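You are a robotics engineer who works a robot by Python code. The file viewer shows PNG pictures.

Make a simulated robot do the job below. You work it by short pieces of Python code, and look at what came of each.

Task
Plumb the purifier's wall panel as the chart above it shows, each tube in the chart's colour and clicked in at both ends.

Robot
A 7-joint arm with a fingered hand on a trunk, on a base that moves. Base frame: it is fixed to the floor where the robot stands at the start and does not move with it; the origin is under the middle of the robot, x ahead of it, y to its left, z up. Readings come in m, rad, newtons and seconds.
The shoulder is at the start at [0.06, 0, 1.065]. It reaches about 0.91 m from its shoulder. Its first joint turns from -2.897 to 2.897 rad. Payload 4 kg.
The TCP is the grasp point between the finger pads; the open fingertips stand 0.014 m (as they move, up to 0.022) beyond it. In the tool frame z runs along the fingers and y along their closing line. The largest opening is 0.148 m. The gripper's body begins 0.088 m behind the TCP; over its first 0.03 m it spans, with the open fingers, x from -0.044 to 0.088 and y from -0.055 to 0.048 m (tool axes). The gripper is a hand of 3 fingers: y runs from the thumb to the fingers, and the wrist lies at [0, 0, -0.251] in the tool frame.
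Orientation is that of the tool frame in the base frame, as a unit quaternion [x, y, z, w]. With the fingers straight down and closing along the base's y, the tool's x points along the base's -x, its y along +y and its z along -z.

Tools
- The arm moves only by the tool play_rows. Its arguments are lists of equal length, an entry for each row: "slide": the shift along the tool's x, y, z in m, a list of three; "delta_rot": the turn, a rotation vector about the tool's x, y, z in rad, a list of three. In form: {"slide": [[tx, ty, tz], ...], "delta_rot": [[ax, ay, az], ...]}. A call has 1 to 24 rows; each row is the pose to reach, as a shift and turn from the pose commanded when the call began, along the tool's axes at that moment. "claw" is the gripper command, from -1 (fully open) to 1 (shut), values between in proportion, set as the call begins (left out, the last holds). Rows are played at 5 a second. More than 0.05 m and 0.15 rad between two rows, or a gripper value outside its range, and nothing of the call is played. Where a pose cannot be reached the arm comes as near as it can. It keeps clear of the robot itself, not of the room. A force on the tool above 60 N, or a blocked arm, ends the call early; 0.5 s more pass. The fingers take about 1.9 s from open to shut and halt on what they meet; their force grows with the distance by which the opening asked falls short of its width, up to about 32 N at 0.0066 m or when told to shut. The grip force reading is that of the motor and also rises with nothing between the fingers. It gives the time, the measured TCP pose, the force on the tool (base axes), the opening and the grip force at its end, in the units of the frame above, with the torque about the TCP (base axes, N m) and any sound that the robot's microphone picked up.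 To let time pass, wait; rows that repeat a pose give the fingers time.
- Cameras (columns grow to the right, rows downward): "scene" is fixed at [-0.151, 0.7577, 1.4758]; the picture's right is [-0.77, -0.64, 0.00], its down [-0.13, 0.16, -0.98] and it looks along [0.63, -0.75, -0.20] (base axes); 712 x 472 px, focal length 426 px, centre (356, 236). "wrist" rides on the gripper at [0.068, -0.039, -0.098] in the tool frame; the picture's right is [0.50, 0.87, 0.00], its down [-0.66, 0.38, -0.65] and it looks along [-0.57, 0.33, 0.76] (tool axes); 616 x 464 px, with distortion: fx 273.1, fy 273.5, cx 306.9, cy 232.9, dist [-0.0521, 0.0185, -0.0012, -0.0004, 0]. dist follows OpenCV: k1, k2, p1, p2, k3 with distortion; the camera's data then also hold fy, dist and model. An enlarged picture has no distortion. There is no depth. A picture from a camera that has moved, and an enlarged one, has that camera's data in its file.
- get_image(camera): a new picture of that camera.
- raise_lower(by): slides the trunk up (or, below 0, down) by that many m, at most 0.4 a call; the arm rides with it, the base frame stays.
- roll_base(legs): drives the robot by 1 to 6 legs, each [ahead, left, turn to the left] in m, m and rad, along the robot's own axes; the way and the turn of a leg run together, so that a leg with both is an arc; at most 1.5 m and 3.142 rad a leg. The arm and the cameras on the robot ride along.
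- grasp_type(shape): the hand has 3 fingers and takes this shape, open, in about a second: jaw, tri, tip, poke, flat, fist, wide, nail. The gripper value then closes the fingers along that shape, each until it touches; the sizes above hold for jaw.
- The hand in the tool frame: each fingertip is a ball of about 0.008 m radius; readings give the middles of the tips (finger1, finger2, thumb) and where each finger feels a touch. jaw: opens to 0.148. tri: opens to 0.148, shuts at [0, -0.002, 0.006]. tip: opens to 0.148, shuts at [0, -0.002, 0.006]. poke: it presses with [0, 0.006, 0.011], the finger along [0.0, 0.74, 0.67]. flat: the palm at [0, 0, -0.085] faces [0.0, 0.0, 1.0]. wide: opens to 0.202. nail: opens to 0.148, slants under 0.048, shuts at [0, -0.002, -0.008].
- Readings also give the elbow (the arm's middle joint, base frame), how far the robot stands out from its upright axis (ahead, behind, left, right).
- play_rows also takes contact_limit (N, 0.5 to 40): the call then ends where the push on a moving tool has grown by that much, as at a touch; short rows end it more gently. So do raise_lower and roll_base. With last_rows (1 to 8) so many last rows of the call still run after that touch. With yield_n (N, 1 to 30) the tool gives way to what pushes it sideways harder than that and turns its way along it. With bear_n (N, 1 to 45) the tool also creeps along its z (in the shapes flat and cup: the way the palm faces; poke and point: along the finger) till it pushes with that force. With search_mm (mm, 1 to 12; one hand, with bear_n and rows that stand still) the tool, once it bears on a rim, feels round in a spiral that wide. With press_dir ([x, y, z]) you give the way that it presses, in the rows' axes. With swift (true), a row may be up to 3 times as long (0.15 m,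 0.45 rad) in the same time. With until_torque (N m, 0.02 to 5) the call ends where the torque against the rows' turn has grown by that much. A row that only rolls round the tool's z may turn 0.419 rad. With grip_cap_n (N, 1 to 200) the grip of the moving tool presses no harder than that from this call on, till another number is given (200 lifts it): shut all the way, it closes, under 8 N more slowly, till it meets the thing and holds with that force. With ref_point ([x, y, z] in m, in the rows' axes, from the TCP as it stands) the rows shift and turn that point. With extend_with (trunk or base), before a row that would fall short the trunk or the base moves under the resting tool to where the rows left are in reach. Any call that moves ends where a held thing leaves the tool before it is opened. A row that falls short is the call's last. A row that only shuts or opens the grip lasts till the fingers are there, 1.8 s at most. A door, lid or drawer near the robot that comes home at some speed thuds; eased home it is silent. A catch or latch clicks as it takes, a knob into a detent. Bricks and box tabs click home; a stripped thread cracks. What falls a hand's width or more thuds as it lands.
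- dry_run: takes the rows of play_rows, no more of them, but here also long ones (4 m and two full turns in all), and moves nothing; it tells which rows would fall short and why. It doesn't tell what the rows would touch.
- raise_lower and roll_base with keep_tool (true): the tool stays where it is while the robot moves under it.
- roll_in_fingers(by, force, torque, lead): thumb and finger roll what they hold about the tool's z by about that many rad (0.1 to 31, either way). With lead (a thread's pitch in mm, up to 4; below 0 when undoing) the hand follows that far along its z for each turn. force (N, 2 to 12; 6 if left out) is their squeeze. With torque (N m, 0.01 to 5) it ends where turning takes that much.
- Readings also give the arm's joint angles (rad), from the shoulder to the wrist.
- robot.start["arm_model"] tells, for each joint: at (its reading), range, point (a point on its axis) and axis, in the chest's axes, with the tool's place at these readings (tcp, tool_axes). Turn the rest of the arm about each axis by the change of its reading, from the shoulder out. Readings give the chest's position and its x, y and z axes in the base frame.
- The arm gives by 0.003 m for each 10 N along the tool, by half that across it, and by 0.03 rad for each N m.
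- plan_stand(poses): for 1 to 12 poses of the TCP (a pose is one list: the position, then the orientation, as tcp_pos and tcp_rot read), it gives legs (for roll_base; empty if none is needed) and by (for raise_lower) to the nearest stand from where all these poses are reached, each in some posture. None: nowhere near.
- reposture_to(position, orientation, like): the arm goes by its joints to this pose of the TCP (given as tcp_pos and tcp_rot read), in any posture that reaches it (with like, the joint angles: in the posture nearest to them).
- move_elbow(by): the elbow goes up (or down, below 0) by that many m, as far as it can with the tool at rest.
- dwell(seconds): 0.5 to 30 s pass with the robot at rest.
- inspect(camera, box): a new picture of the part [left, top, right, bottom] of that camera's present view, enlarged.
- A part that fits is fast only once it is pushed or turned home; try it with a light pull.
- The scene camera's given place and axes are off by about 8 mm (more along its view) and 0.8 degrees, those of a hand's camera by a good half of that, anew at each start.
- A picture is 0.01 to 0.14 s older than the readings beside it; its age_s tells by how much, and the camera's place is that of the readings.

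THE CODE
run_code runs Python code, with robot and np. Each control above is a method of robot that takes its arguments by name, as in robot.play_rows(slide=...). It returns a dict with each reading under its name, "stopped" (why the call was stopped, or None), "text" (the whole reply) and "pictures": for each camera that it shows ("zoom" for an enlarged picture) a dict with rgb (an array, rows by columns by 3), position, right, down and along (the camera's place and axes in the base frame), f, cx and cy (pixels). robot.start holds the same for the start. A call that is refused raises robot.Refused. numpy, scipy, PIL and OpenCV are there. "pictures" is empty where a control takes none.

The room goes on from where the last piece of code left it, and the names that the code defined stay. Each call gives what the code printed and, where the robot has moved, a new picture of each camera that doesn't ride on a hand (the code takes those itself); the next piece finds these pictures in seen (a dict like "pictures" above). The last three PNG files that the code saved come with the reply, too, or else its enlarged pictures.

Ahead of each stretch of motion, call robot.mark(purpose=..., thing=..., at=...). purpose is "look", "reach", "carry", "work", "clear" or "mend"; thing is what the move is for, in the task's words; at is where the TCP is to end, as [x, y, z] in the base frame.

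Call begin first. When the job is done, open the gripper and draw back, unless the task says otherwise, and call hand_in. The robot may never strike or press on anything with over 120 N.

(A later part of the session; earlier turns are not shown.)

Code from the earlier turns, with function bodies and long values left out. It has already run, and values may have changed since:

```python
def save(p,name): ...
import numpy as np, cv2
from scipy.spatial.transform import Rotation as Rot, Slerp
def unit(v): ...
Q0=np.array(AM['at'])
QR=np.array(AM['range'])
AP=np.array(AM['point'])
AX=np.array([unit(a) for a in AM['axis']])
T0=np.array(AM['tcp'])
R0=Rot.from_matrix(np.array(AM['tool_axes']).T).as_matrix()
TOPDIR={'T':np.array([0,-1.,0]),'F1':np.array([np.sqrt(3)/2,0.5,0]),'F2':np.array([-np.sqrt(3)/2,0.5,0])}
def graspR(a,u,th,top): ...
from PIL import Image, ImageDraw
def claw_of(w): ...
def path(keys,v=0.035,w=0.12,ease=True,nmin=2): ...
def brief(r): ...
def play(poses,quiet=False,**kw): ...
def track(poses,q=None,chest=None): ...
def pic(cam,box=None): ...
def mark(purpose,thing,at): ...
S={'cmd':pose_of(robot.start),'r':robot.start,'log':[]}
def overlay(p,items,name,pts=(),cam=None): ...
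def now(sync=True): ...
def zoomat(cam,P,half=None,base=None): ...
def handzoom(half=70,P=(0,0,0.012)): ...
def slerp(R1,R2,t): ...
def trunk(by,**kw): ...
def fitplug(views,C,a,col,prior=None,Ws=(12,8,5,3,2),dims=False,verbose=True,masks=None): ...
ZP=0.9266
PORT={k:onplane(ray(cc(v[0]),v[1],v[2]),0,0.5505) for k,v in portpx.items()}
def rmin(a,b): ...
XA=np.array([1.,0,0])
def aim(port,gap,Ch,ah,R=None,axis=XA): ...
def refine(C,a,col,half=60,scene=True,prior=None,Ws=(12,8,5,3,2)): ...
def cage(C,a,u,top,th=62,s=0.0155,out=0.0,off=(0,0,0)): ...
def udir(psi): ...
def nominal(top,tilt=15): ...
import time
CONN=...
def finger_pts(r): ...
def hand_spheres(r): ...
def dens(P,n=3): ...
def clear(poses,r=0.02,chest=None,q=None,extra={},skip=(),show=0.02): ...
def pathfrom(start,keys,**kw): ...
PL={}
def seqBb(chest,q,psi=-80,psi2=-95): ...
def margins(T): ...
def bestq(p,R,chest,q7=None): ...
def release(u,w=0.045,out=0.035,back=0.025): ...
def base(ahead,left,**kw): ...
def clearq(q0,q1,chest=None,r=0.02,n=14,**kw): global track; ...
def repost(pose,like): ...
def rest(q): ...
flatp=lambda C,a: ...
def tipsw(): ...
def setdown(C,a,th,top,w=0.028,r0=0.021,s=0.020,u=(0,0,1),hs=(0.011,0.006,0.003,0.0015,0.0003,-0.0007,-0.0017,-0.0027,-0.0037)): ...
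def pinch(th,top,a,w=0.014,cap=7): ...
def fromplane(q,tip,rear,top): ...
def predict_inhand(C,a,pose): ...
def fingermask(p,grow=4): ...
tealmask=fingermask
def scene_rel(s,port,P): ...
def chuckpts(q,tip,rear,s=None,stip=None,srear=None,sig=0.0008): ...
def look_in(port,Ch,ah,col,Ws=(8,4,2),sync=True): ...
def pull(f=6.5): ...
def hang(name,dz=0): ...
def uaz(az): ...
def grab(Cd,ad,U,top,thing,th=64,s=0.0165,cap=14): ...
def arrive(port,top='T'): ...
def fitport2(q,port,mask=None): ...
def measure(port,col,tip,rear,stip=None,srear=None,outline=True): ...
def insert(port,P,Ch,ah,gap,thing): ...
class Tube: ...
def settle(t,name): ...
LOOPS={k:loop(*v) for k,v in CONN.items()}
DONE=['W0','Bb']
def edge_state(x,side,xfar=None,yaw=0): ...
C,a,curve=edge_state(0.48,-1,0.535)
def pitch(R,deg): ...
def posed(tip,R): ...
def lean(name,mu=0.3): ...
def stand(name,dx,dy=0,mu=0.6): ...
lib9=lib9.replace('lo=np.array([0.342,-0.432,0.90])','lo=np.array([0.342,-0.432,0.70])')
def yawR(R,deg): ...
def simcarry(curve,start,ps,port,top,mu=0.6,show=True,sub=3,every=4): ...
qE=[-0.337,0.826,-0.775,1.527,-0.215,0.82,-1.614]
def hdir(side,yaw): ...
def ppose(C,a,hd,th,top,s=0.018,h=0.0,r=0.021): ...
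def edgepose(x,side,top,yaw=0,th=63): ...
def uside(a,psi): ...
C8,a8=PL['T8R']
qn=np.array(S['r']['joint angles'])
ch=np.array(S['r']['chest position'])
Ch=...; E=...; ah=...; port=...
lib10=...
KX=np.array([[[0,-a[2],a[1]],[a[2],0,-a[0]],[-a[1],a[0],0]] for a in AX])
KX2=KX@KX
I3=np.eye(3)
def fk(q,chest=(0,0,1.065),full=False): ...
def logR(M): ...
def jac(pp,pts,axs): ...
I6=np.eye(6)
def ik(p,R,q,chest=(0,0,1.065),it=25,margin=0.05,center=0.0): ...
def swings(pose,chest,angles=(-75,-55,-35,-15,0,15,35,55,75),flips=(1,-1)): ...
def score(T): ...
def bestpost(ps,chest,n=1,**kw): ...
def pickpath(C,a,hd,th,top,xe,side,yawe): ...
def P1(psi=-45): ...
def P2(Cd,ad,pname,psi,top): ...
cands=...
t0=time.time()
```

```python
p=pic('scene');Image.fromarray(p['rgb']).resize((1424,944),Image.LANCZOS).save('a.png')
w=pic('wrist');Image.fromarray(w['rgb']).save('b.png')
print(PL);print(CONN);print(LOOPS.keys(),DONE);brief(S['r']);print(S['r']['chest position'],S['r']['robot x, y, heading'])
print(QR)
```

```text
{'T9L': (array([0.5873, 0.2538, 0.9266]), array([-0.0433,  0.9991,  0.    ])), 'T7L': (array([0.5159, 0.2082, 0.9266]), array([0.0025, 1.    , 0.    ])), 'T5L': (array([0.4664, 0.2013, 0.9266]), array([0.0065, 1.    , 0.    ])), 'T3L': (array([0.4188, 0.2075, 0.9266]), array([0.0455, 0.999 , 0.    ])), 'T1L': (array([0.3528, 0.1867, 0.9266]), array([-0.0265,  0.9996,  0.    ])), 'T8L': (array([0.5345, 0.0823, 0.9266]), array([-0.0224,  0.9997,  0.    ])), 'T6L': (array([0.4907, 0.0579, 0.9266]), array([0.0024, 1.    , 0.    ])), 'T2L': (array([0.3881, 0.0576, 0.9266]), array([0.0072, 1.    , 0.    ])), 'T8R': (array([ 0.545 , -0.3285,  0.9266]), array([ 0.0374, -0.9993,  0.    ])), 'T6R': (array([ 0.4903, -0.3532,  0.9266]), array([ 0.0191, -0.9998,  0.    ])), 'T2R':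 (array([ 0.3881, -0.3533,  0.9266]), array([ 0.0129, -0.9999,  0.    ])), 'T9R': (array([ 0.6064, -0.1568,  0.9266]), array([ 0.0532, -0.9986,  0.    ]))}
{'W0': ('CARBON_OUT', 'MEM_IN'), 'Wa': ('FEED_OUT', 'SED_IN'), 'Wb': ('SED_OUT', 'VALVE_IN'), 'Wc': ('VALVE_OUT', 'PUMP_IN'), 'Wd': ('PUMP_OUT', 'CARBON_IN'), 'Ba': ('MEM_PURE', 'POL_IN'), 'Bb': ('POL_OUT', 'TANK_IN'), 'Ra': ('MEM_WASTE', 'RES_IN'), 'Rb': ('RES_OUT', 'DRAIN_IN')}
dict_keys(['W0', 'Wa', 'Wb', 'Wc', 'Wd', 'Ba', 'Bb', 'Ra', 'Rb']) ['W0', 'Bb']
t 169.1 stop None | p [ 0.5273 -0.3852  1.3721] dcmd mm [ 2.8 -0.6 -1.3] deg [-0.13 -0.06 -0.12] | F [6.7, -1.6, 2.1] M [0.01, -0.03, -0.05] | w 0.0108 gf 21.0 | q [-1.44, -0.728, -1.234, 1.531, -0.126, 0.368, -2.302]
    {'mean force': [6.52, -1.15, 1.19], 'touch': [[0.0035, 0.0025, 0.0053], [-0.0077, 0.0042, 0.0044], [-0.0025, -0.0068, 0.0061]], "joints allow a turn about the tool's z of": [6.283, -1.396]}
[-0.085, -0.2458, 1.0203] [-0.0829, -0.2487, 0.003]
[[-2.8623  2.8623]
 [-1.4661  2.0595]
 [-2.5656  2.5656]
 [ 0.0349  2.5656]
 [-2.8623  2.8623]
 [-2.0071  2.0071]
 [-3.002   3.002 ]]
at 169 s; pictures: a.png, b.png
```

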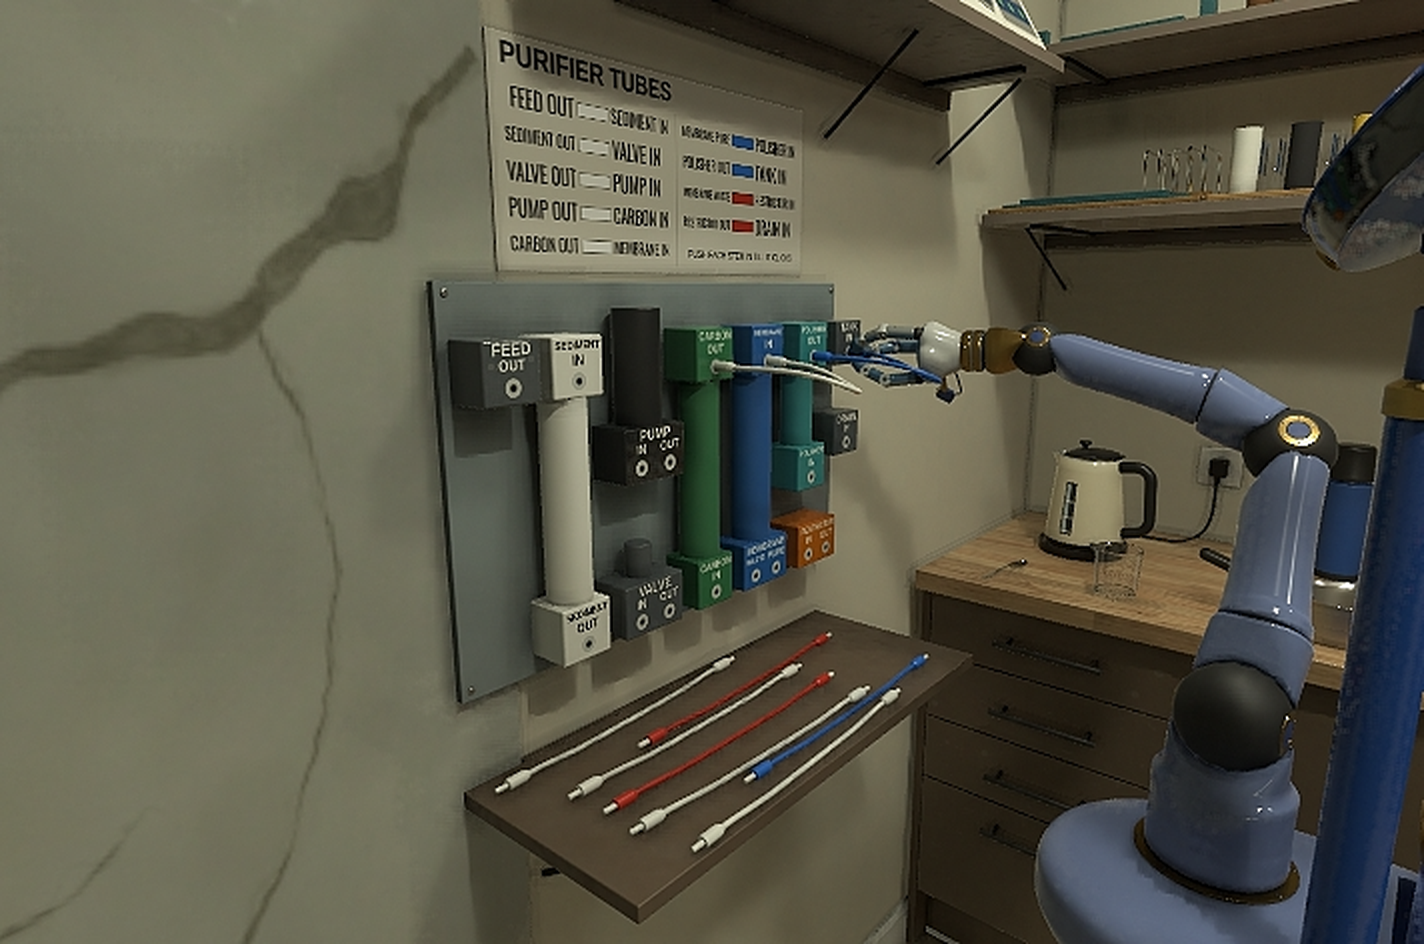

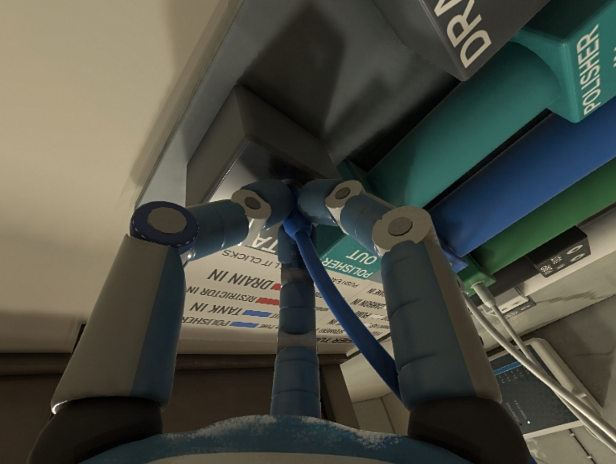

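```python
import time
t0=time.time()
Cd2=np.array([0.42,-0.389,0.934]);ad2=unit([0.45,0,-0.89])
for ch in [(-0.086,-0.42,0.92),(-0.13,-0.45,0.92),(-0.13,-0.52,0.92),(-0.16,-0.42,0.92),(-0.13,-0.45,1.0),(-0.16,-0.50,1.0)]:
    o=[]
    for nm,ps in (('P1',P1(-45)),('P2T',P2(Cd2,ad2,'RES_OUT',-120,'T')),('P2F',P2(Cd2,ad2,'RES_OUT',-120,'F1')),('P2F90',P2(Cd2,ad2,'RES_OUT',-95,'F1')),('P2F2',P2(Cd2,ad2,'RES_OUT',-120,'F2'))):
        b=bestpost(ps,ch)
        o.append('%s %.2f@%d%s'%(nm,b[0][0],b[0][1],'+' if b[0][2][5]>0 else '-') if b else nm+' none')
    print(ch,' | '.join(o),'%.0fs'%(time.time()-t0))
```

```text
(-0.086, -0.42, 0.92) P1 0.48@15+ | P2T 0.05@75- | P2F 0.05@75- | P2F90 0.12@55+ | P2F2 0.05@75- 5s
(-0.13, -0.45, 0.92) P1 0.49@35+ | P2T 0.19@75- | P2F 0.19@75- | P2F90 0.26@55- | P2F2 -0.00@-75- 9s
(-0.13, -0.52, 0.92) P1 none | P2T 0.23@75- | P2F 0.23@75- | P2F90 0.30@55- | P2F2 0.23@-75- 13s
(-0.16, -0.42, 0.92) P1 none | P2T 0.27@55- | P2F 0.27@55- | P2F90 0.34@55- | P2F2 0.04@-55+ 16s
(-0.13, -0.45, 1.0) P1 0.13@35+ | P2T 0.08@75- | P2F 0.08@75- | P2F90 0.13@75- | P2F2 0.08@75- 20s
(-0.16, -0.5, 1.0) P1 none | P2T 0.20@75- | P2F 0.20@75- | P2F90 0.26@75- | P2F2 0.20@-75- 24s
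at 169 s; pictures: none, as the robot has not moved
```

```python
t0=time.time()
for ch in [(-0.12,-0.44,0.92),(-0.12,-0.44,0.84),(-0.12,-0.44,0.76),(-0.12,-0.44,0.68),(-0.086,-0.42,0.76),(-0.086,-0.42,0.68)]:
    o=[]
    for nm,ps in (('P1',P1(-45)),('P2T',P2(Cd2,ad2,'RES_OUT',-120,'T')),('P2F',P2(Cd2,ad2,'RES_OUT',-120,'F1')),('P2F90',P2(Cd2,ad2,'RES_OUT',-95,'F1')),('P2T90',P2(Cd2,ad2,'RES_OUT',-95,'T'))):
        b=bestpost(ps,ch)
        o.append('%s %.2f@%d%s'%(nm,b[0][0],b[0][1],'+' if b[0][2][5]>0 else '-') if b else nm+' none')
    print(ch,' | '.join(o),'%.0fs'%(time.time()-t0))
ch=(-0.12,-0.44,0.92)
ps=P2(Cd2,ad2,'RES_OUT',-120,'F1')
for sc,an,q in bestpost(ps,ch,n=6):
    T=track(ps,q,ch);print(round(sc,2),an,np.round(T[0,:7],2),np.round(T[-1,:7],2))
```

```text
(-0.12, -0.44, 0.92) P1 0.44@35+ | P2T 0.15@55- | P2F 0.15@55- | P2F90 0.22@55- | P2T90 0.22@55- 3s
(-0.12, -0.44, 0.84) P1 none | P2T 0.32@55- | P2F 0.32@55- | P2F90 0.30@55- | P2T90 0.30@55- 5s
(-0.12, -0.44, 0.76) P1 none | P2T 0.46@35- | P2F 0.46@35- | P2F90 0.27@-15+ | P2T90 0.22@35- 7s
(-0.12, -0.44, 0.68) P1 none | P2T 0.47@35- | P2F 0.47@35- | P2F90 0.17@-15+ | P2T90 -0.07@-75+ 9s
(-0.086, -0.42, 0.76) P1 none | P2T 0.37@35- | P2F 0.37@35+ | P2F90 0.50@-15+ | P2T90 0.20@-35+ 10s
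(-0.086, -0.42, 0.68) P1 none | P2T 0.47@15- | P2F 0.47@15+ | P2F90 0.46@-15+ | P2T90 0.13@-75+ 12s
0.15 55 [-1.12  0.8  -1.89  2.18 -1.58 -1.49 -1.33] [-1.27  1.16 -1.73  2.17 -0.23 -1.18 -1.76]
0.15 75 [-0.97  1.1  -1.99  2.18 -1.42 -1.82 -1.3 ] [-1.2   1.43 -1.87  2.17 -0.2  -1.24 -1.46]
0.14 35 [-1.28  0.47 -1.83  2.18 -1.76 -1.14 -1.29] [-1.3   0.88 -1.58  2.17 -0.24 -1.11 -2.07]
0.1 15 [-1.58  0.17 -1.94  2.18 -1.98 -0.83 -1.18] [-1.27  0.62 -1.41  2.17 -0.23 -1.05 -2.37]
0.1 15 [ 1.56 -0.17  1.2   2.18 -1.98 -0.83 -1.18] [ 1.87 -0.62  1.73  2.17 -0.23 -1.05 -2.37]
0.09 35 [ 1.87 -0.47  1.31  2.18 -1.76 -1.14 -1.29] [ 1.85 -0.88  1.56  2.17 -0.24 -1.11 -2.07]
at 169 s; pictures: none, as the robot has not moved
```

```python
r=release(udir(-80),out=0.045,back=0.04)
print(r['stands out'])
s=zoomat('scene',PORT['TANK_IN']-[0.04,-0.04,0]);save(s,'a.png')
now(False);save(S['w'],'b.png')
```

```text
t 171.1 stop None | p [ 0.4802 -0.4312  1.3808] dcmd mm [-1.3 -2.3 -0.4] deg [-0.05 -0.04 -0.04] | F [0.0, 0.4, 0.1] M [0.02, -0.01, 0.0] | w 0.0443 gf 0.0 | q [-1.309, -0.817, -1.134, 1.527, -0.141, 0.49, -2.337]
    {"joints allow a turn about the tool's z of": [6.109, -1.222]}
[0.592, 0.335, 0.323, 0.325]
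cam-pose [ 0.4805 -0.4293  1.382 ] vs cmd mm [-1.  -0.4  0.8] deg [ 0.04 -0.03 -0.08] vs read [0.3 1.9 1.2] tips [[0.0257, 0.0151, 0.0065], [-0.0259, 0.0148, 0.0047], [0.0011, -0.0301, 0.0056]]
at 171 s; pictures: scene, a.png, b.png
```

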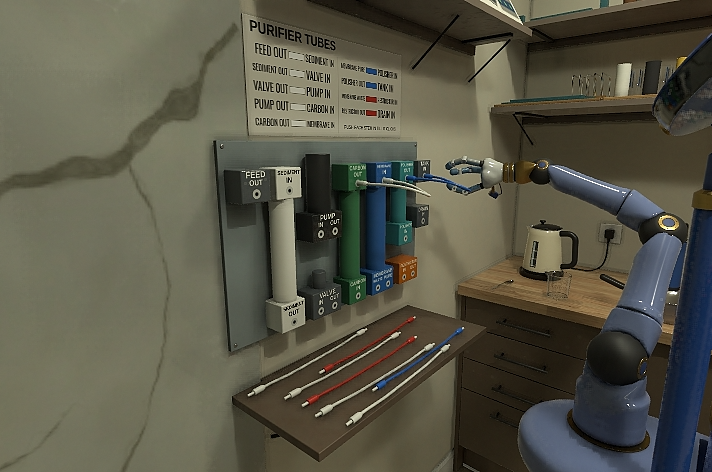

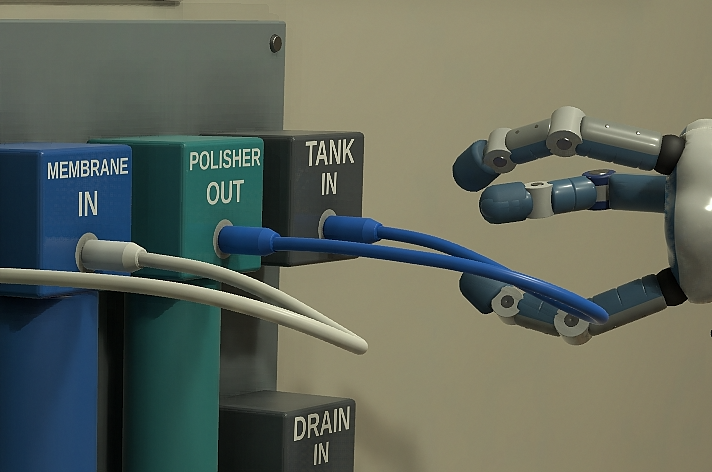

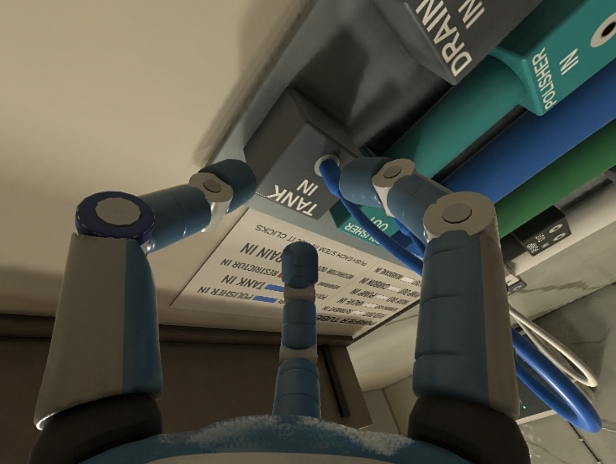

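```python
ch=(-0.086,-0.42,0.92)
ps1=P1(-45);b=bestpost(ps1,ch,n=4)
for sc,an,q in b:
    T=track(ps1,q,ch);print(round(sc,2),an,np.round(T[0,:7],2),np.round(T[-1,:7],2))
qB=b[0][2]
clear(ps1,r=0.015,chest=ch,q=qB)
Bpre=ppose(C8,a8,hdir(-1,24),52,'T',h=0.02)
via=(Bpre[0]+[-0.05,-0.02,0.025],Bpre[1])
qv=ik(*via,qB,ch)[0];print(np.round(qv,2),via[0])
q0=np.array(S['r']['joint angles'])
P=clearq(q0,qv,chest=ch,r=0.03,n=24,show=0.06);print(np.round(P[::2],3))
clear(pathfrom(via,[(Bpre[0]+[-0.01,0,0.01],Bpre[1]),Bpre]),r=0.024,chest=ch,q=qv)
```

```text
0.48 15 [-0.72  0.74 -0.35  1.14 -0.69  1.39 -1.37] [-1.38 -0.39 -1.04  1.73 -0.92  0.28 -1.74]
0.41 0 [-0.53  0.72 -0.    1.14 -0.9   1.48 -1.28] [-1.24 -0.31 -0.99  1.73 -0.58  0.22 -2.01]
0.25 -15 [-0.34  0.74  0.35  1.14 -1.11  1.6  -1.21] [-1.13 -0.27 -0.94  1.73 -0.27  0.19 -2.28]
0.23 15 [-0.72  0.74 -0.35  1.14  2.46 -1.39  1.77] [-1.38 -0.39 -1.04  1.73  2.22 -0.28  1.4 ]
  n 40 q end [-1.38 -0.39 -1.04  1.73 -0.92  0.28 -1.74] err 0.0001 lim 0.62@j6 |q6|min 0.28 dq 0.13 | shelf 1@14 F2, blocks 2@39 T, Bb 9@24 wrist
[-0.8   0.53 -0.38  1.35 -0.73  1.4  -1.36] [ 0.4951 -0.3324  0.9855]
  n 24 q end [-0.8   0.53 -0.38  1.35 -0.73  1.4  -1.36] err 0.0000 lim 0.61@j6 |q6|min 0.49 dq 0.06 | shelf 42@23 F1, blocks 25@20 F2, W0 52@18 wrist, Bb -2@13 body
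[[ 0.48  -0.603  1.281]
 [ 0.473 -0.557  1.293]
 [ 0.469 -0.513  1.293]
 [ 0.469 -0.472  1.283]
 [ 0.471 -0.435  1.264]
 [ 0.476 -0.404  1.239]
 [ 0.481 -0.378  1.207]
 [ 0.486 -0.358  1.171]
 [ 0.49  -0.344  1.133]
 [ 0.494 -0.335  1.092]
 [ 0.496 -0.331  1.049]
 [ 0.496 -0.331  1.007]]
  n 2 q end [-0.72  0.73 -0.36  1.1  -0.68  1.42 -1.41] err 0.0000 lim 0.59@j6 |q6|min 1.41 dq 0.12 | shelf 19@1 F1, blocks 11@1 palm
at 171 s; pictures: none, as the robot has not moved
```

```python
for off in ([-0.04,-0.10,0.04],[-0.04,-0.13,0.06],[-0.05,-0.08,0.03]):
    via=(Bpre[0]+off,Bpre[1])
    T=track(pathfrom(Bpre,[via],v=0.02),ik(*Bpre,qB,ch)[0],ch);qv=T[-1,:7];print(off,np.round(qv,2),via[0])
    P=clearq(q0,qv,chest=ch,r=0.03,n=24,show=0.06)
    clear(pathfrom(via,[(Bpre[0]+[-0.012,0,0.02],Bpre[1]),Bpre]),r=0.024,chest=ch,q=qv)
# all by rows
st=(S['cmd'][0]+[0,-0.174,-0.10],S['cmd'][1])
ps=pathfrom(st,[(np.array([0.48,-0.56,1.08]),slerp(st[1],Bpre[1],0.6)),(Bpre[0]+[-0.02,-0.01,0.03],Bpre[1]),Bpre],v=0.04,w=0.13)
clear(ps,r=0.024,chest=ch,q=q0,show=0.06)
```

```text
[-0.04, -0.1, 0.04] [-0.69  0.44 -0.41  1.45 -0.77  1.28 -1.44] [ 0.5051 -0.4124  1.0005]
  n 24 q end [-0.69  0.44 -0.41  1.45 -0.77  1.28 -1.44] err 0.0000 lim 0.65@j2 |q6|min 0.49 dq 0.05 | shelf 57@23 F2, blocks 16@20 F2, Bb 4@15 wrist
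  n 5 q end [-0.72  0.73 -0.35  1.1  -0.68  1.42 -1.41] err 0.0000 lim 0.58@j6 |q6|min 1.30 dq 0.11 | shelf 19@4 F1, blocks 11@2 T
[-0.04, -0.13, 0.06] [-0.65  0.39 -0.43  1.46 -0.78  1.26 -1.5 ] [ 0.5051 -0.4424  1.0205]
  n 24 q end [-0.65  0.39 -0.43  1.46 -0.78  1.26 -1.5 ] err 0.0000 lim 0.65@j2 |q6|min 0.49 dq 0.05 | blocks 14@21 F2, Bb 1@17 wrist
  n 6 q end [-0.72  0.73 -0.35  1.1  -0.69  1.42 -1.41] err 0.0000 lim 0.58@j6 |q6|min 1.28 dq 0.09 | shelf 19@5 F1, blocks 8@3 T
[-0.05, -0.08, 0.03] [-0.73  0.44 -0.41  1.48 -0.77  1.29 -1.39] [ 0.4951 -0.3924  0.9905]
  n 24 q end [-0.73  0.44 -0.41  1.48 -0.77  1.29 -1.39] err 0.0000 lim 0.65@j2 |q6|min 0.49 dq 0.05 | shelf 47@23 F2, blocks 25@20 F2, Bb 9@15 wrist
  n 3 q end [-0.72  0.73 -0.36  1.1  -0.68  1.42 -1.41] err 0.0000 lim 0.58@j6 |q6|min 1.34 dq 0.14 | shelf 19@2 F1, blocks 11@2 palm
  n 16 q end [-0.71  0.72 -0.33  1.1  -0.7   1.43 -1.41] err 0.0000 lim 0.58@j6 |q6|min 0.47 dq 0.19 | shelf 19@15 F1, wall 38@15 F2, panel 50@15 T, blocks 10@14 T
at 171 s; pictures: none, as the robot has not moved
```

```python
Bpre=ppose(C8,a8,hdir(-1,24),52,'T',h=0.02)
mark('reach','red tube for RESTRICTOR OUT - DRAIN IN',Bpre[0])
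base(0,-0.174);trunk(-0.10)
now()
st=S['cmd']
ps=path([(np.array([0.48,-0.56,1.08]),slerp(st[1],Bpre[1],0.6)),(Bpre[0]+[-0.03,-0.01,0.025],Bpre[1]),Bpre],v=0.04,w=0.13)
clear(ps,r=0.024,show=0.06)
r=play(ps,claw=claw_of(0.032))
now()
C,a=refine(C8,a8,'red',scene=False,prior=flatp);print(C8,a8)
save(S['w'],'b.png')
```

```text
t 173.0 stop None | p [ 0.4798 -0.6013  1.3797] dcmd mm [0. 0. 0.] deg [0. 0. 0.] | F [-0.8, -0.3, 0.8] M [-0.03, -0.03, -0.01] | w 0.0443 gf 0.0 | q [-1.307, -0.817, -1.134, 1.527, -0.141, 0.49, -2.335]
   base [-0.0882, -0.4182, 0.001] chest [-0.0864, -0.4185, 1.0208]
t 174.8 stop None | p [ 0.4807 -0.6012  1.2818] dcmd mm [0.9 0.1 2.1] deg [-0.02  0.1   0.16] | F [0.0, -0.9, -0.5] M [0.0, 0.01, 0.01] | w 0.0443 gf 0.1 | q [-1.307, -0.815, -1.136, 1.525, -0.138, 0.492, -2.337]
cam-pose [ 0.481  -0.5999  1.2824] vs cmd mm [1.2 1.4 2.7] deg [0.04 0.14 0.19] vs read [0.3 1.3 0.6] tips [[0.0257, 0.0151, 0.0065], [-0.0259, 0.0148, 0.0047], [0.0011, -0.0301, 0.0056]]
  n 16 q end [-0.69  0.71 -0.3   1.11 -0.72  1.43 -1.39] err 0.0001 lim 0.58@j6 |q6|min 0.48 dq 0.19 | shelf 19@15 F1, wall 38@15 F2, panel 50@15 T, blocks 11@15 palm
t 178.6 stop None | p [ 0.5454 -0.3138  0.957 ] dcmd mm [ 0.3 -1.4 -3.5] deg [ 0.26 -0.13 -0.15] | F [-0.1, 0.8, 0.3] M [-0.02, -0.02, 0.0] | w 0.0322 gf 0.2 | q [-0.71, 0.719, -0.342, 1.114, -0.693, 1.412, -1.398]
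    {"joints allow a turn about the tool's z of": [5.236, -1.745]}
cam-pose [ 0.5457 -0.3113  0.9577] vs cmd mm [ 0.5  1.1 -2.8] deg [ 0.28 -0.36 -0.19] vs read [0.3 2.5 0.7] tips [[0.0199, 0.0125, 0.0058], [-0.0203, 0.011, 0.0058], [-0.0011, -0.024, 0.0059]]
C [ 0.545  -0.3273  0.9265] a [ 0.0275 -0.9996  0.0022] n [233] med res [0.18]
[ 0.545  -0.3285  0.9266] [ 0.0374 -0.9993  0.    ]
at 179 s; pictures: scene, a.png, b.png
```

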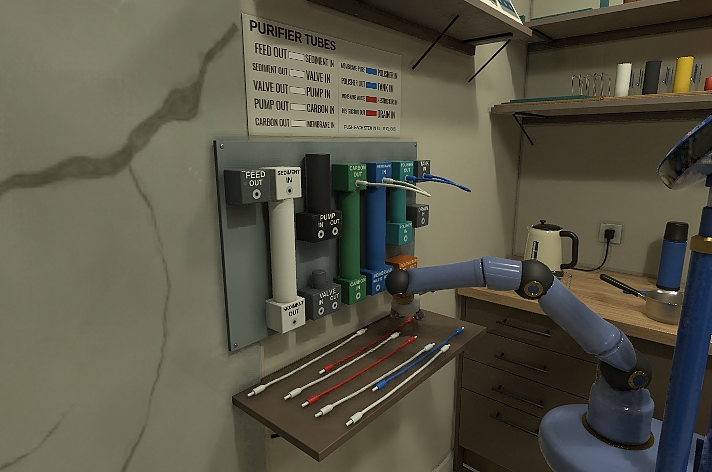

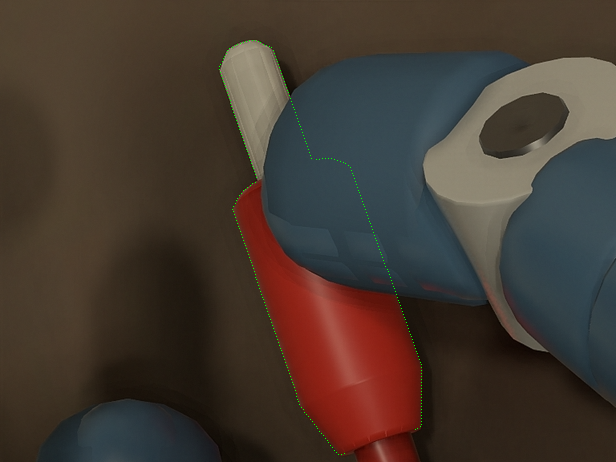

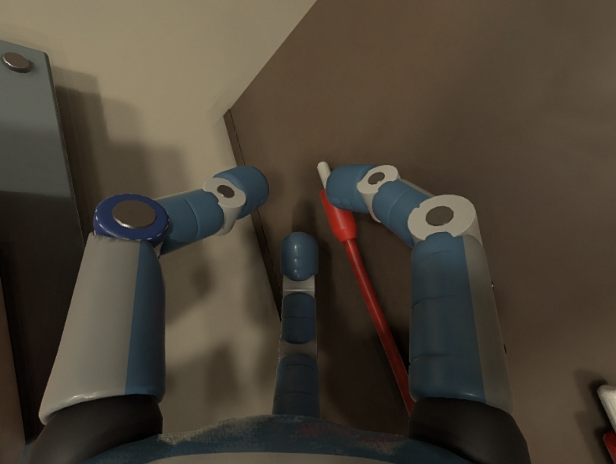

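```python
HS_=(0.011,0.006,0.003,0.0015,0.0003,-0.0007,-0.0017,-0.0027,-0.0037)
def setdown2(C,a,hd,th,top,s=0.0165,w=0.028,r0=0.0225):
    C=np.array([C[0],C[1],ZP]);a=unit([a[0],a[1],0])
    ps=[ppose(C,a,hd,th,top,s=s,h=h,r=r0) for h in HS_]
    return play(ps,contact_limit=3,claw=claw_of(w))
mark('reach','red tube for RESTRICTOR OUT - DRAIN IN',ppose(C,a,hdir(-1,24),52,'T')[0])
r=setdown2(C,a,hdir(-1,24),52,'T',w=0.029)
now();print(tipsw())
tw=tipsw();d=tw-C;print('side',d@np.cross([0,0,1],a),'s',-d@a)
q=handzoom(90);save(q,'a.png')
```

```text
t 181.4 stop stopped in row 9: the force on the tool changed by as much as was asked; the commanded pose now lies on the row's line, as far along as the tool got | p [ 0.5459 -0.3156  0.9409] dcmd mm [0. 0. 0.] deg [0. 0. 0.] | F [1.4, 0.6, 3.0] M [0.04, 0.02, -0.02] | w 0.029 gf 0.0 | q [-0.712, 0.728, -0.342, 1.154, -0.698, 1.381, -1.37]
    {'touch': [[0.0217, 0.0177, 0.0111], [-0.0227, 0.0165, 0.0111], None], "joints allow a turn about the tool's z of": [5.236, -1.745], 'stopped in row 9': "the force on the tool changed by as much as was asked; the commanded pose now lies on the row's line, as far along as the tool got"}
cam-pose [ 0.5453 -0.3151  0.9406] vs cmd mm [-0.6  0.5 -0.3] deg [-0.07 -0.02 -0.06] vs read [-0.6  0.5 -0.3] tips [[0.0185, 0.0103, 0.0056], [-0.0196, 0.0097, 0.006], [0.0, -0.0236, 0.0063]]
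[[ 0.5276 -0.3209  0.929 ]
 [ 0.5627 -0.3061  0.9292]
 [ 0.5532 -0.3329  0.9553]]
side [-0.0172  0.0184  0.0081] s [ 0.0069  0.0207 -0.0059]
at 181 s; pictures: scene, a.png
```

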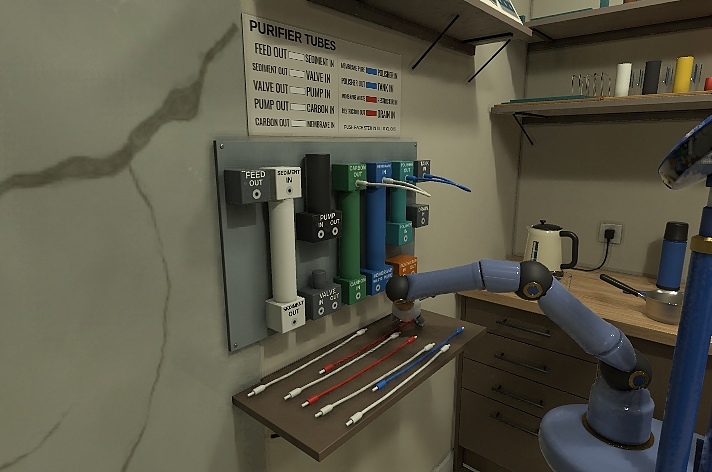

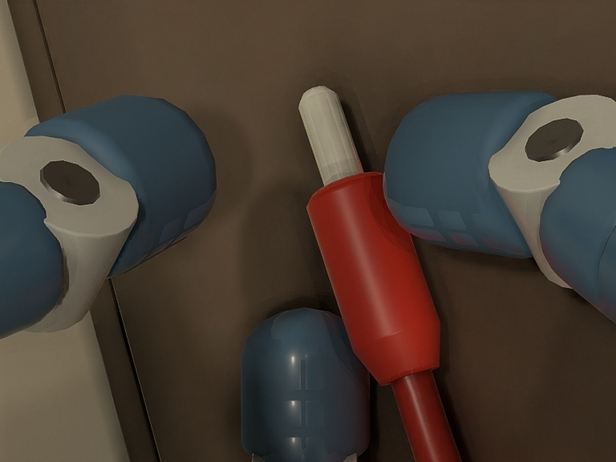

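```python
r=pinch(52,'T',a,w=0.010,cap=5)
now(False);print(tipsw())
q=handzoom(90);save(q,'a.png')
```

```text
r 0.0215 sink 0.0040
t 182.8 stop None | p [ 0.5463 -0.3159  0.9352] dcmd mm [ 1.  -0.8 -1.4] deg [0.05 0.12 0.01] | F [-1.1, -0.7, 0.6] M [-0.01, -0.01, 0.0] | w 0.0137 gf 4.8 | q [-0.712, 0.733, -0.34, 1.159, -0.696, 1.375, -1.363]
    {'mean force': [0.18, 0.37, 0.76], 'touch': [[0.0077, 0.0033, 0.0064], [-0.0071, 0.0067, 0.0042], None], "joints allow a turn about the tool's z of": [5.236, -1.745]}
cam-pose [ 0.5455 -0.3158  0.9365] vs cmd mm [ 0.2 -0.7 -0. ] deg [ 0.02  0.07 -0.08] vs read [-0.8  0.1  1.3] tips [[0.0131, 0.0055, 0.0047], [-0.0116, 0.0048, 0.0047], [-0.0009, -0.0088, 0.0046]]
[[ 0.5336 -0.3214  0.9293]
 [ 0.5564 -0.3118  0.9299]
 [ 0.5499 -0.3237  0.9407]]
at 183 s; pictures: scene, a.png
```

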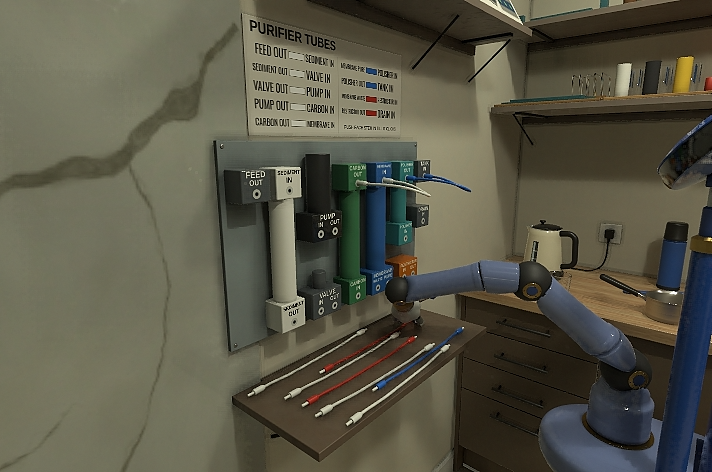

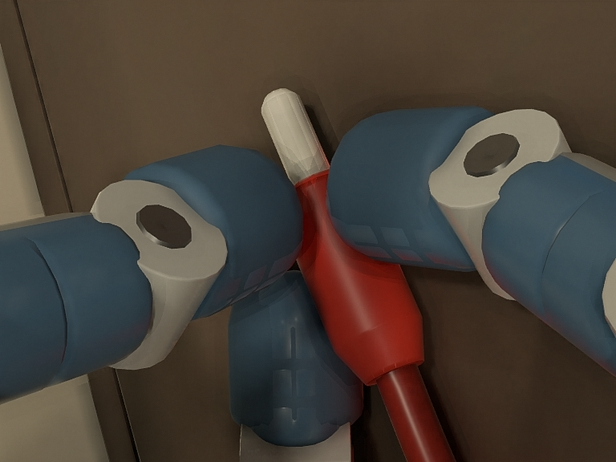

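```python
def drag(xe,side,top,yawe,spinch,play_=True,v=0.02):
    B=S['cmd'];E=edgepose(xe,side,top,yaw=yawe);ye=-0.432 if side<0 else 0.287
    Ce,ae,_=edge_state(xe,side,yaw=yawe);E=(E[0]+ae*(0.0185-spinch),E[1])
    ps=path([(B[0]+[0,side*0.005,0.007],B[1]),(np.array([xe+0.2*(B[0][0]-xe),ye-side*0.01,0.948]),slerp(B[1],E[1],0.5)),(E[0]+[0,-side*0.003,0.037],E[1]),(E[0]+[0,0,0.007],E[1])],v=v)
    clear(ps,r=0.014)
    if play_:
        mark('carry','draw the plug out over the shelf\'s end',ps[-1][0]);play(ps)
    return ps,E
ps,E=drag(0.485,-1,'T',3,0.011)
now(False);q=handzoom(90);save(q,'a.png');s=zoomat('scene',E[0]+[0,0.05,0],90);save(s,'b.png')
```

```text
n 13 q end [-0.45  0.54 -0.42  1.48 -0.54  1.23 -1.34] err 0.0001 lim 0.64@j6 |q6|min 1.23 dq 0.05 | shelf 3@0 F1
t 186.0 stop stopped in row 13: the held thing left the tool; the commanded pose is now the measured one | p [ 0.4845 -0.5023  0.9128] dcmd mm [0. 0. 0.] deg [0. 0. 0.] | F [0.0, 0.7, 0.3] M [-0.03, -0.04, -0.02] | w 0.0131 gf 5.2 | q [-0.436, 0.541, -0.403, 1.47, -0.552, 1.246, -1.347]
    {'touch': [[0.0069, 0.0047, 0.0052], [-0.0052, 0.0047, 0.0046], None], "joints allow a turn about the tool's z of": [5.411, -1.745], 'stopped in row 13': 'the held thing left the tool; the commanded pose is now the measured one'}
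cam-pose [ 0.4838 -0.5019  0.9132] vs cmd mm [-0.7  0.4  0.4] deg [-0.05  0.04  0.  ] vs read [-0.7  0.4  0.4] tips [[0.0121, 0.0047, 0.0053], [-0.0116, 0.0044, 0.004], [-0.0009, -0.0088, 0.0046]]
at 186 s; pictures: scene, a.png, b.png
```

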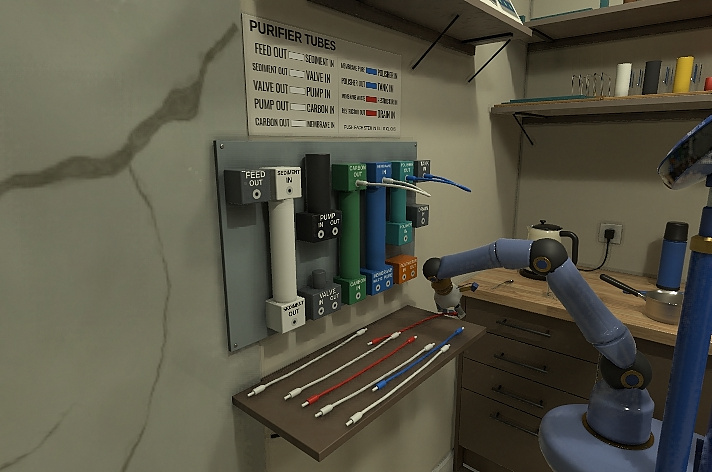

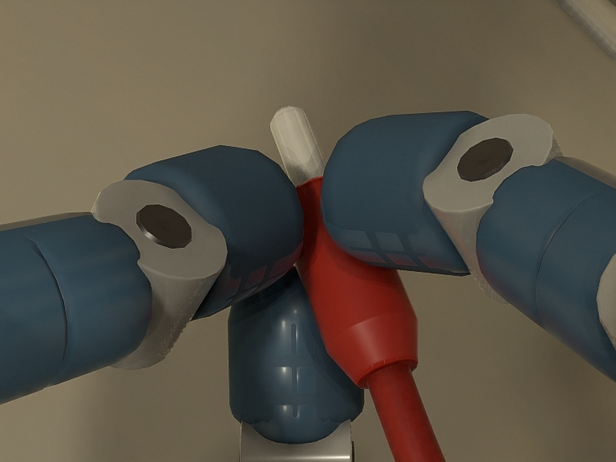

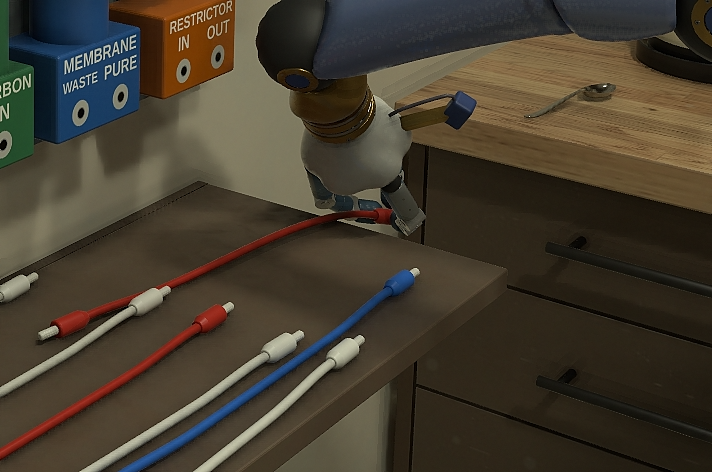

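```python
p,R=S['cmd']
mark('reach','red plug, three-finger grip on its collar',p-[0,0,0.005])
r=play([(p-[0,0,0.002],R),(p-[0,0,0.005],R),(p-[0,0,0.005],R),(p-[0,0,0.005],R)],claw=claw_of(0.034),grip_cap_n=200)
now();q=handzoom(75);save(q,'a.png');s=zoomat('scene',p);save(s,'b.png')
```

```text
t 186.9 stop None | p [ 0.4856 -0.5027  0.907 ] dcmd mm [ 1.1 -0.4 -0.8] deg [0. 0. 0.] | F [0.8, 0.9, 0.3] M [-0.01, 0.0, 0.0] | w 0.0337 gf 0.1 | q [-0.436, 0.545, -0.401, 1.475, -0.552, 1.237, -1.34]
    {'mean force': [0.03, -0.58, 0.36], "joints allow a turn about the tool's z of": [5.411, -1.745]}
cam-pose [ 0.4842 -0.5026  0.9086] vs cmd mm [-0.3 -0.3  0.8] deg [-0.01  0.06 -0.01] vs read [-1.4  0.1  1.6] tips [[0.0206, 0.0127, 0.0061], [-0.0215, 0.0118, 0.0055], [0.0007, -0.0246, 0.0061]]
at 187 s; pictures: scene, a.png, b.png
```

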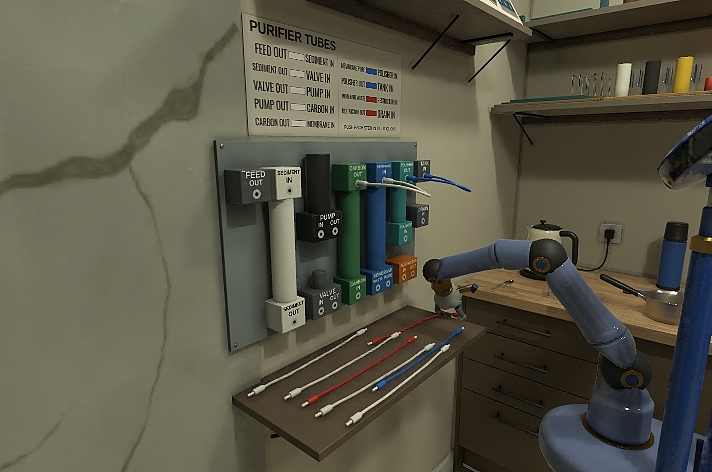

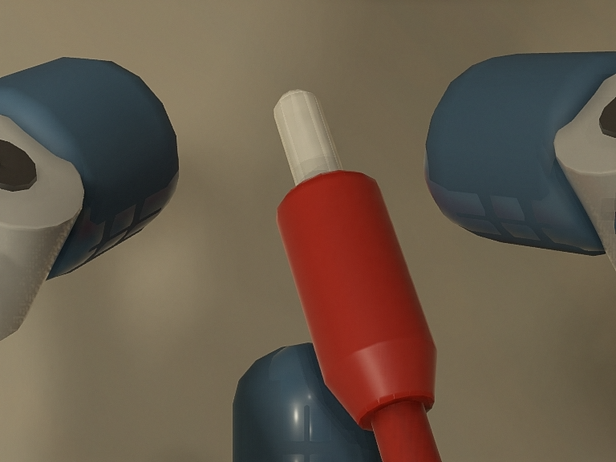

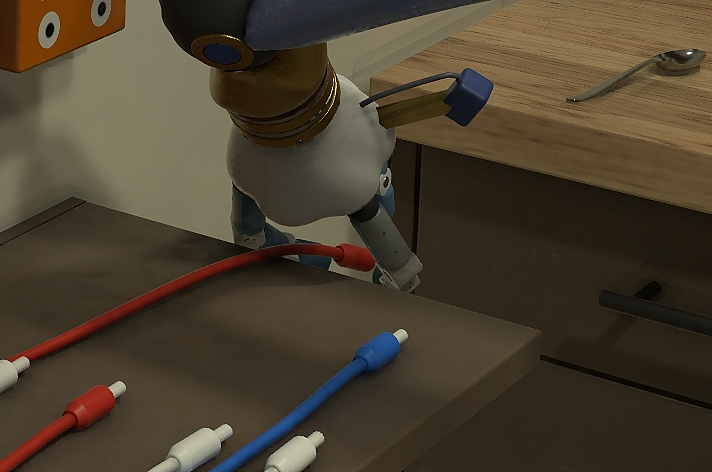

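```python
C,a,pr=fromplane(q,(294,99),(396,412),'T');print(C,a)
C,a,_=fitplug([q],C,a,'red',prior=pr,masks=[tealmask(q)])
C2,a2,_=fitplug([q,s],C,a,'red',prior=pr,masks=[tealmask(q),None],Ws=(5,3,2))
overlay(q,[(C,a)],'a.png');overlay(s,[(C,a)],'b.png')
print('droop',np.degrees(np.arcsin(-a[2])),'yaw',np.degrees(np.arctan2(a[0],-a[1])))
for yw in (0,):
    g=cage(C,a,(0,0,1),'T',th=62.5,s=0.0155,out=-0.001);print(g[0]-S['cmd'][0],np.degrees(Rot.from_matrix(g[1]@S['cmd'][1].T).as_rotvec()));clear([g],r=0.024);clear([g],r=0.012)
```

```text
len 0.05731749253942196
[ 0.4848 -0.5148  0.8907] [ 0.0447 -0.8294 -0.5569]
C [ 0.4828 -0.5133  0.8941] a [-0.1131 -0.9066 -0.4066] n [211] med res [0.42]
C [ 0.4824 -0.5133  0.8946] a [-0.1424 -0.9141 -0.3796] n [214, 29] med res [0.27, 0.73]
droop 23.989763655302657 yaw -7.109553187709615
[ 0.0008  0.0069 -0.0052] [  2.8482  -0.4357 -10.4298]
  n 1 q end [-0.4   0.62 -0.4   1.33 -0.44  1.37 -1.28] err 0.0000 lim 0.64@j6 |q6|min 1.37 dq 0.00 | shelf 0@0 F1, blocks -2@0 wrist
  n 1 q end [-0.4   0.62 -0.4   1.33 -0.44  1.37 -1.28] err 0.0000 lim 0.64@j6 |q6|min 1.37 dq 0.00 | shelf 3@0 F1, blocks -2@0 wrist
at 187 s; pictures: a.png, b.png
```

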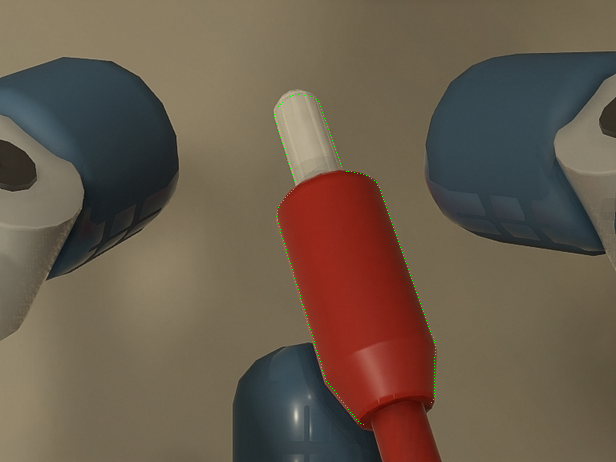

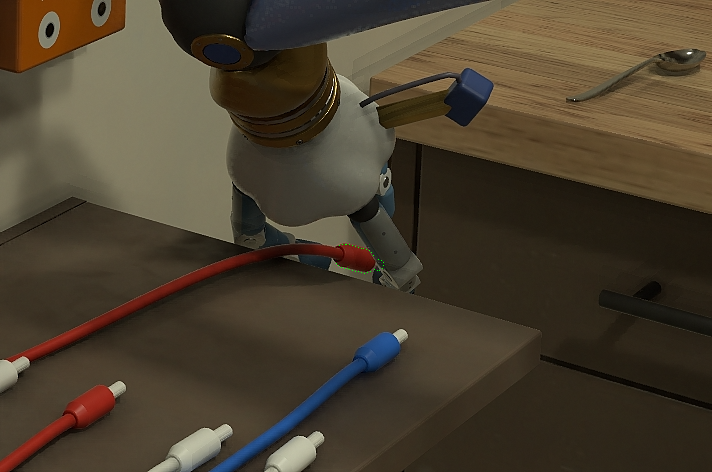

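```python
C=(C+C2)/2;a=unit(a+a2);Gp=C-a*0.0155
def cage_at(Gp,droop,side,yaw,top,th=62.5,out=-0.001):
    a_=hdir(side,yaw)*np.cos(np.radians(droop))-np.array([0,0,np.sin(np.radians(droop))])
    return cage(Gp+a_*0.0155,a_,(0,0,1),top,th=th,s=0.0155,out=out)
g=cage_at(Gp,23,-1,0,'T');clear([g],r=0.024);clear([g],r=0.012);print(g[0]-S['cmd'][0])
mark('reach','red plug, three-finger grip on its collar',g[0])
r=play([g]*6,claw=1,grip_cap_n=7)
now(False);q=handzoom(75);save(q,'a.png')
```

```text
n 1 q end [-0.42  0.57 -0.4   1.44 -0.5   1.28 -1.32] err 0.0000 lim 0.73@j6 |q6|min 1.28 dq 0.00 | shelf 3@0 F1, blocks 18@0 wrist
  n 1 q end [-0.42  0.57 -0.4   1.44 -0.5   1.28 -1.32] err 0.0000 lim 0.73@j6 |q6|min 1.28 dq 0.00 | shelf 4@0 F1, blocks 18@0 wrist
[ 0.0004  0.0071 -0.0052]
t 188.6 stop None | p [ 0.4853 -0.4945  0.9011] dcmd mm [ 0.7  1.1 -2.3] deg [-0.12  0.22 -0.08] | F [-0.6, -0.5, -0.1] M [-0.01, 0.02, 0.04] | w 0.0116 gf 6.7 | q [-0.422, 0.576, -0.394, 1.428, -0.503, 1.276, -1.318]
    {'mean force': [0.13, 0.19, -0.02], 'touch': [[0.0077, 0.0028, 0.0053], [-0.0052, 0.0029, 0.0045], [-0.0001, -0.0068, 0.0072]], "joints allow a turn about the tool's z of": [5.411, -1.745]}
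cam-pose [ 0.4853 -0.4947  0.9017] vs cmd mm [ 0.7  0.9 -1.7] deg [-0.18  0.09 -0.04] vs read [ 0.  -0.2  0.6] tips [[0.0115, 0.0069, 0.0052], [-0.0098, 0.0058, 0.0052], [-0.0002, -0.0129, 0.0048]]
at 189 s; pictures: scene, a.png
```

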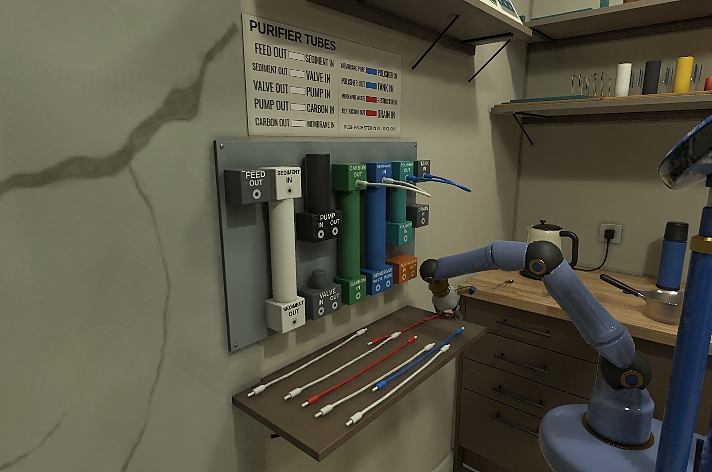

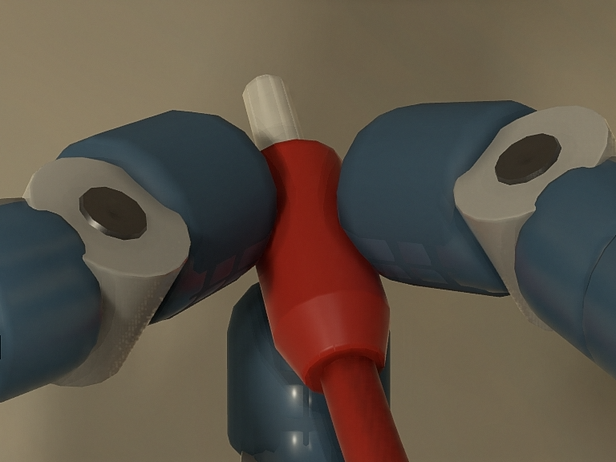

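```python
s=zoomat('scene',[0.52,-0.17,0.93]);save(s,'b.png')
E=S['cmd'];Ch,ah=nominal('T',16);port=PORT['DRAIN_IN'];psi=-45;G=aim(port,0.026,Ch,ah,graspR(XA,udir(psi),74,'T'))
keys=[(E[0]+[-0.005,-0.012,0.08],E[1]),(np.array([0.49,-0.595,1.24]),yawR(G[1],-70)),(np.array([0.51,-0.585,1.24]),yawR(G[1],-45)),(np.array([0.485,-0.45,1.23]),yawR(G[1],-10)),G]
ps=path(keys,v=0.035,w=0.12);clear(ps,r=0.013,show=0.04)
curve=np.array([C-a*0.03,[0.492,-0.432,0.924],[0.52,-0.25,0.924],[0.535,-0.15,0.925],[0.535,-0.09,0.9266]])
for mu in (0.3,0.6,1.0): t=simcarry(curve,E,ps,'DRAIN_IN','T',mu=mu,every=3)
```

```text
n 22 q end [-1.14 -0.46 -0.79  1.85 -0.96  0.31 -1.69] err 0.0000 lim 0.66@j6 |q6|min 0.31 dq 0.13 | shelf 15@0 F1, blocks 20@0 wrist, Bb 13@9 wrist
   mu 0.3 tip [[0.54, -0.1, 0.93], [0.52, -0.14, 0.92], [0.49, -0.21, 0.92], [0.45, -0.32, 0.92], [0.42, -0.39, 0.92], [0.42, -0.38, 0.92], [0.42, -0.38, 0.92], [0.42, -0.38, 0.92], [0.42, -0.38, 0.92]] rest C [ 0.409 -0.383  0.934] a [ 0.41  0.01 -0.91]
   mu 0.6 tip [[0.54, -0.1, 0.93], [0.53, -0.14, 0.92], [0.5, -0.21, 0.92], [0.46, -0.31, 0.92], [0.44, -0.38, 0.92], [0.44, -0.38, 0.92], [0.44, -0.38, 0.92], [0.44, -0.38, 0.92], [0.44, -0.38, 0.92]] rest C [ 0.428 -0.382  0.933] a [ 0.49  0.01 -0.87]
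   mu 1.0 tip [[0.54, -0.1, 0.93], [0.53, -0.14, 0.92], [0.51, -0.21, 0.92], [0.47, -0.31, 0.92], [0.45, -0.38, 0.92], [0.45, -0.38, 0.92], [0.45, -0.38, 0.92], [0.45, -0.38, 0.92], [0.45, -0.38, 0.92]] rest C [ 0.437 -0.381  0.933] a [ 0.52  0.02 -0.85]
at 193 s; pictures: b.png
```

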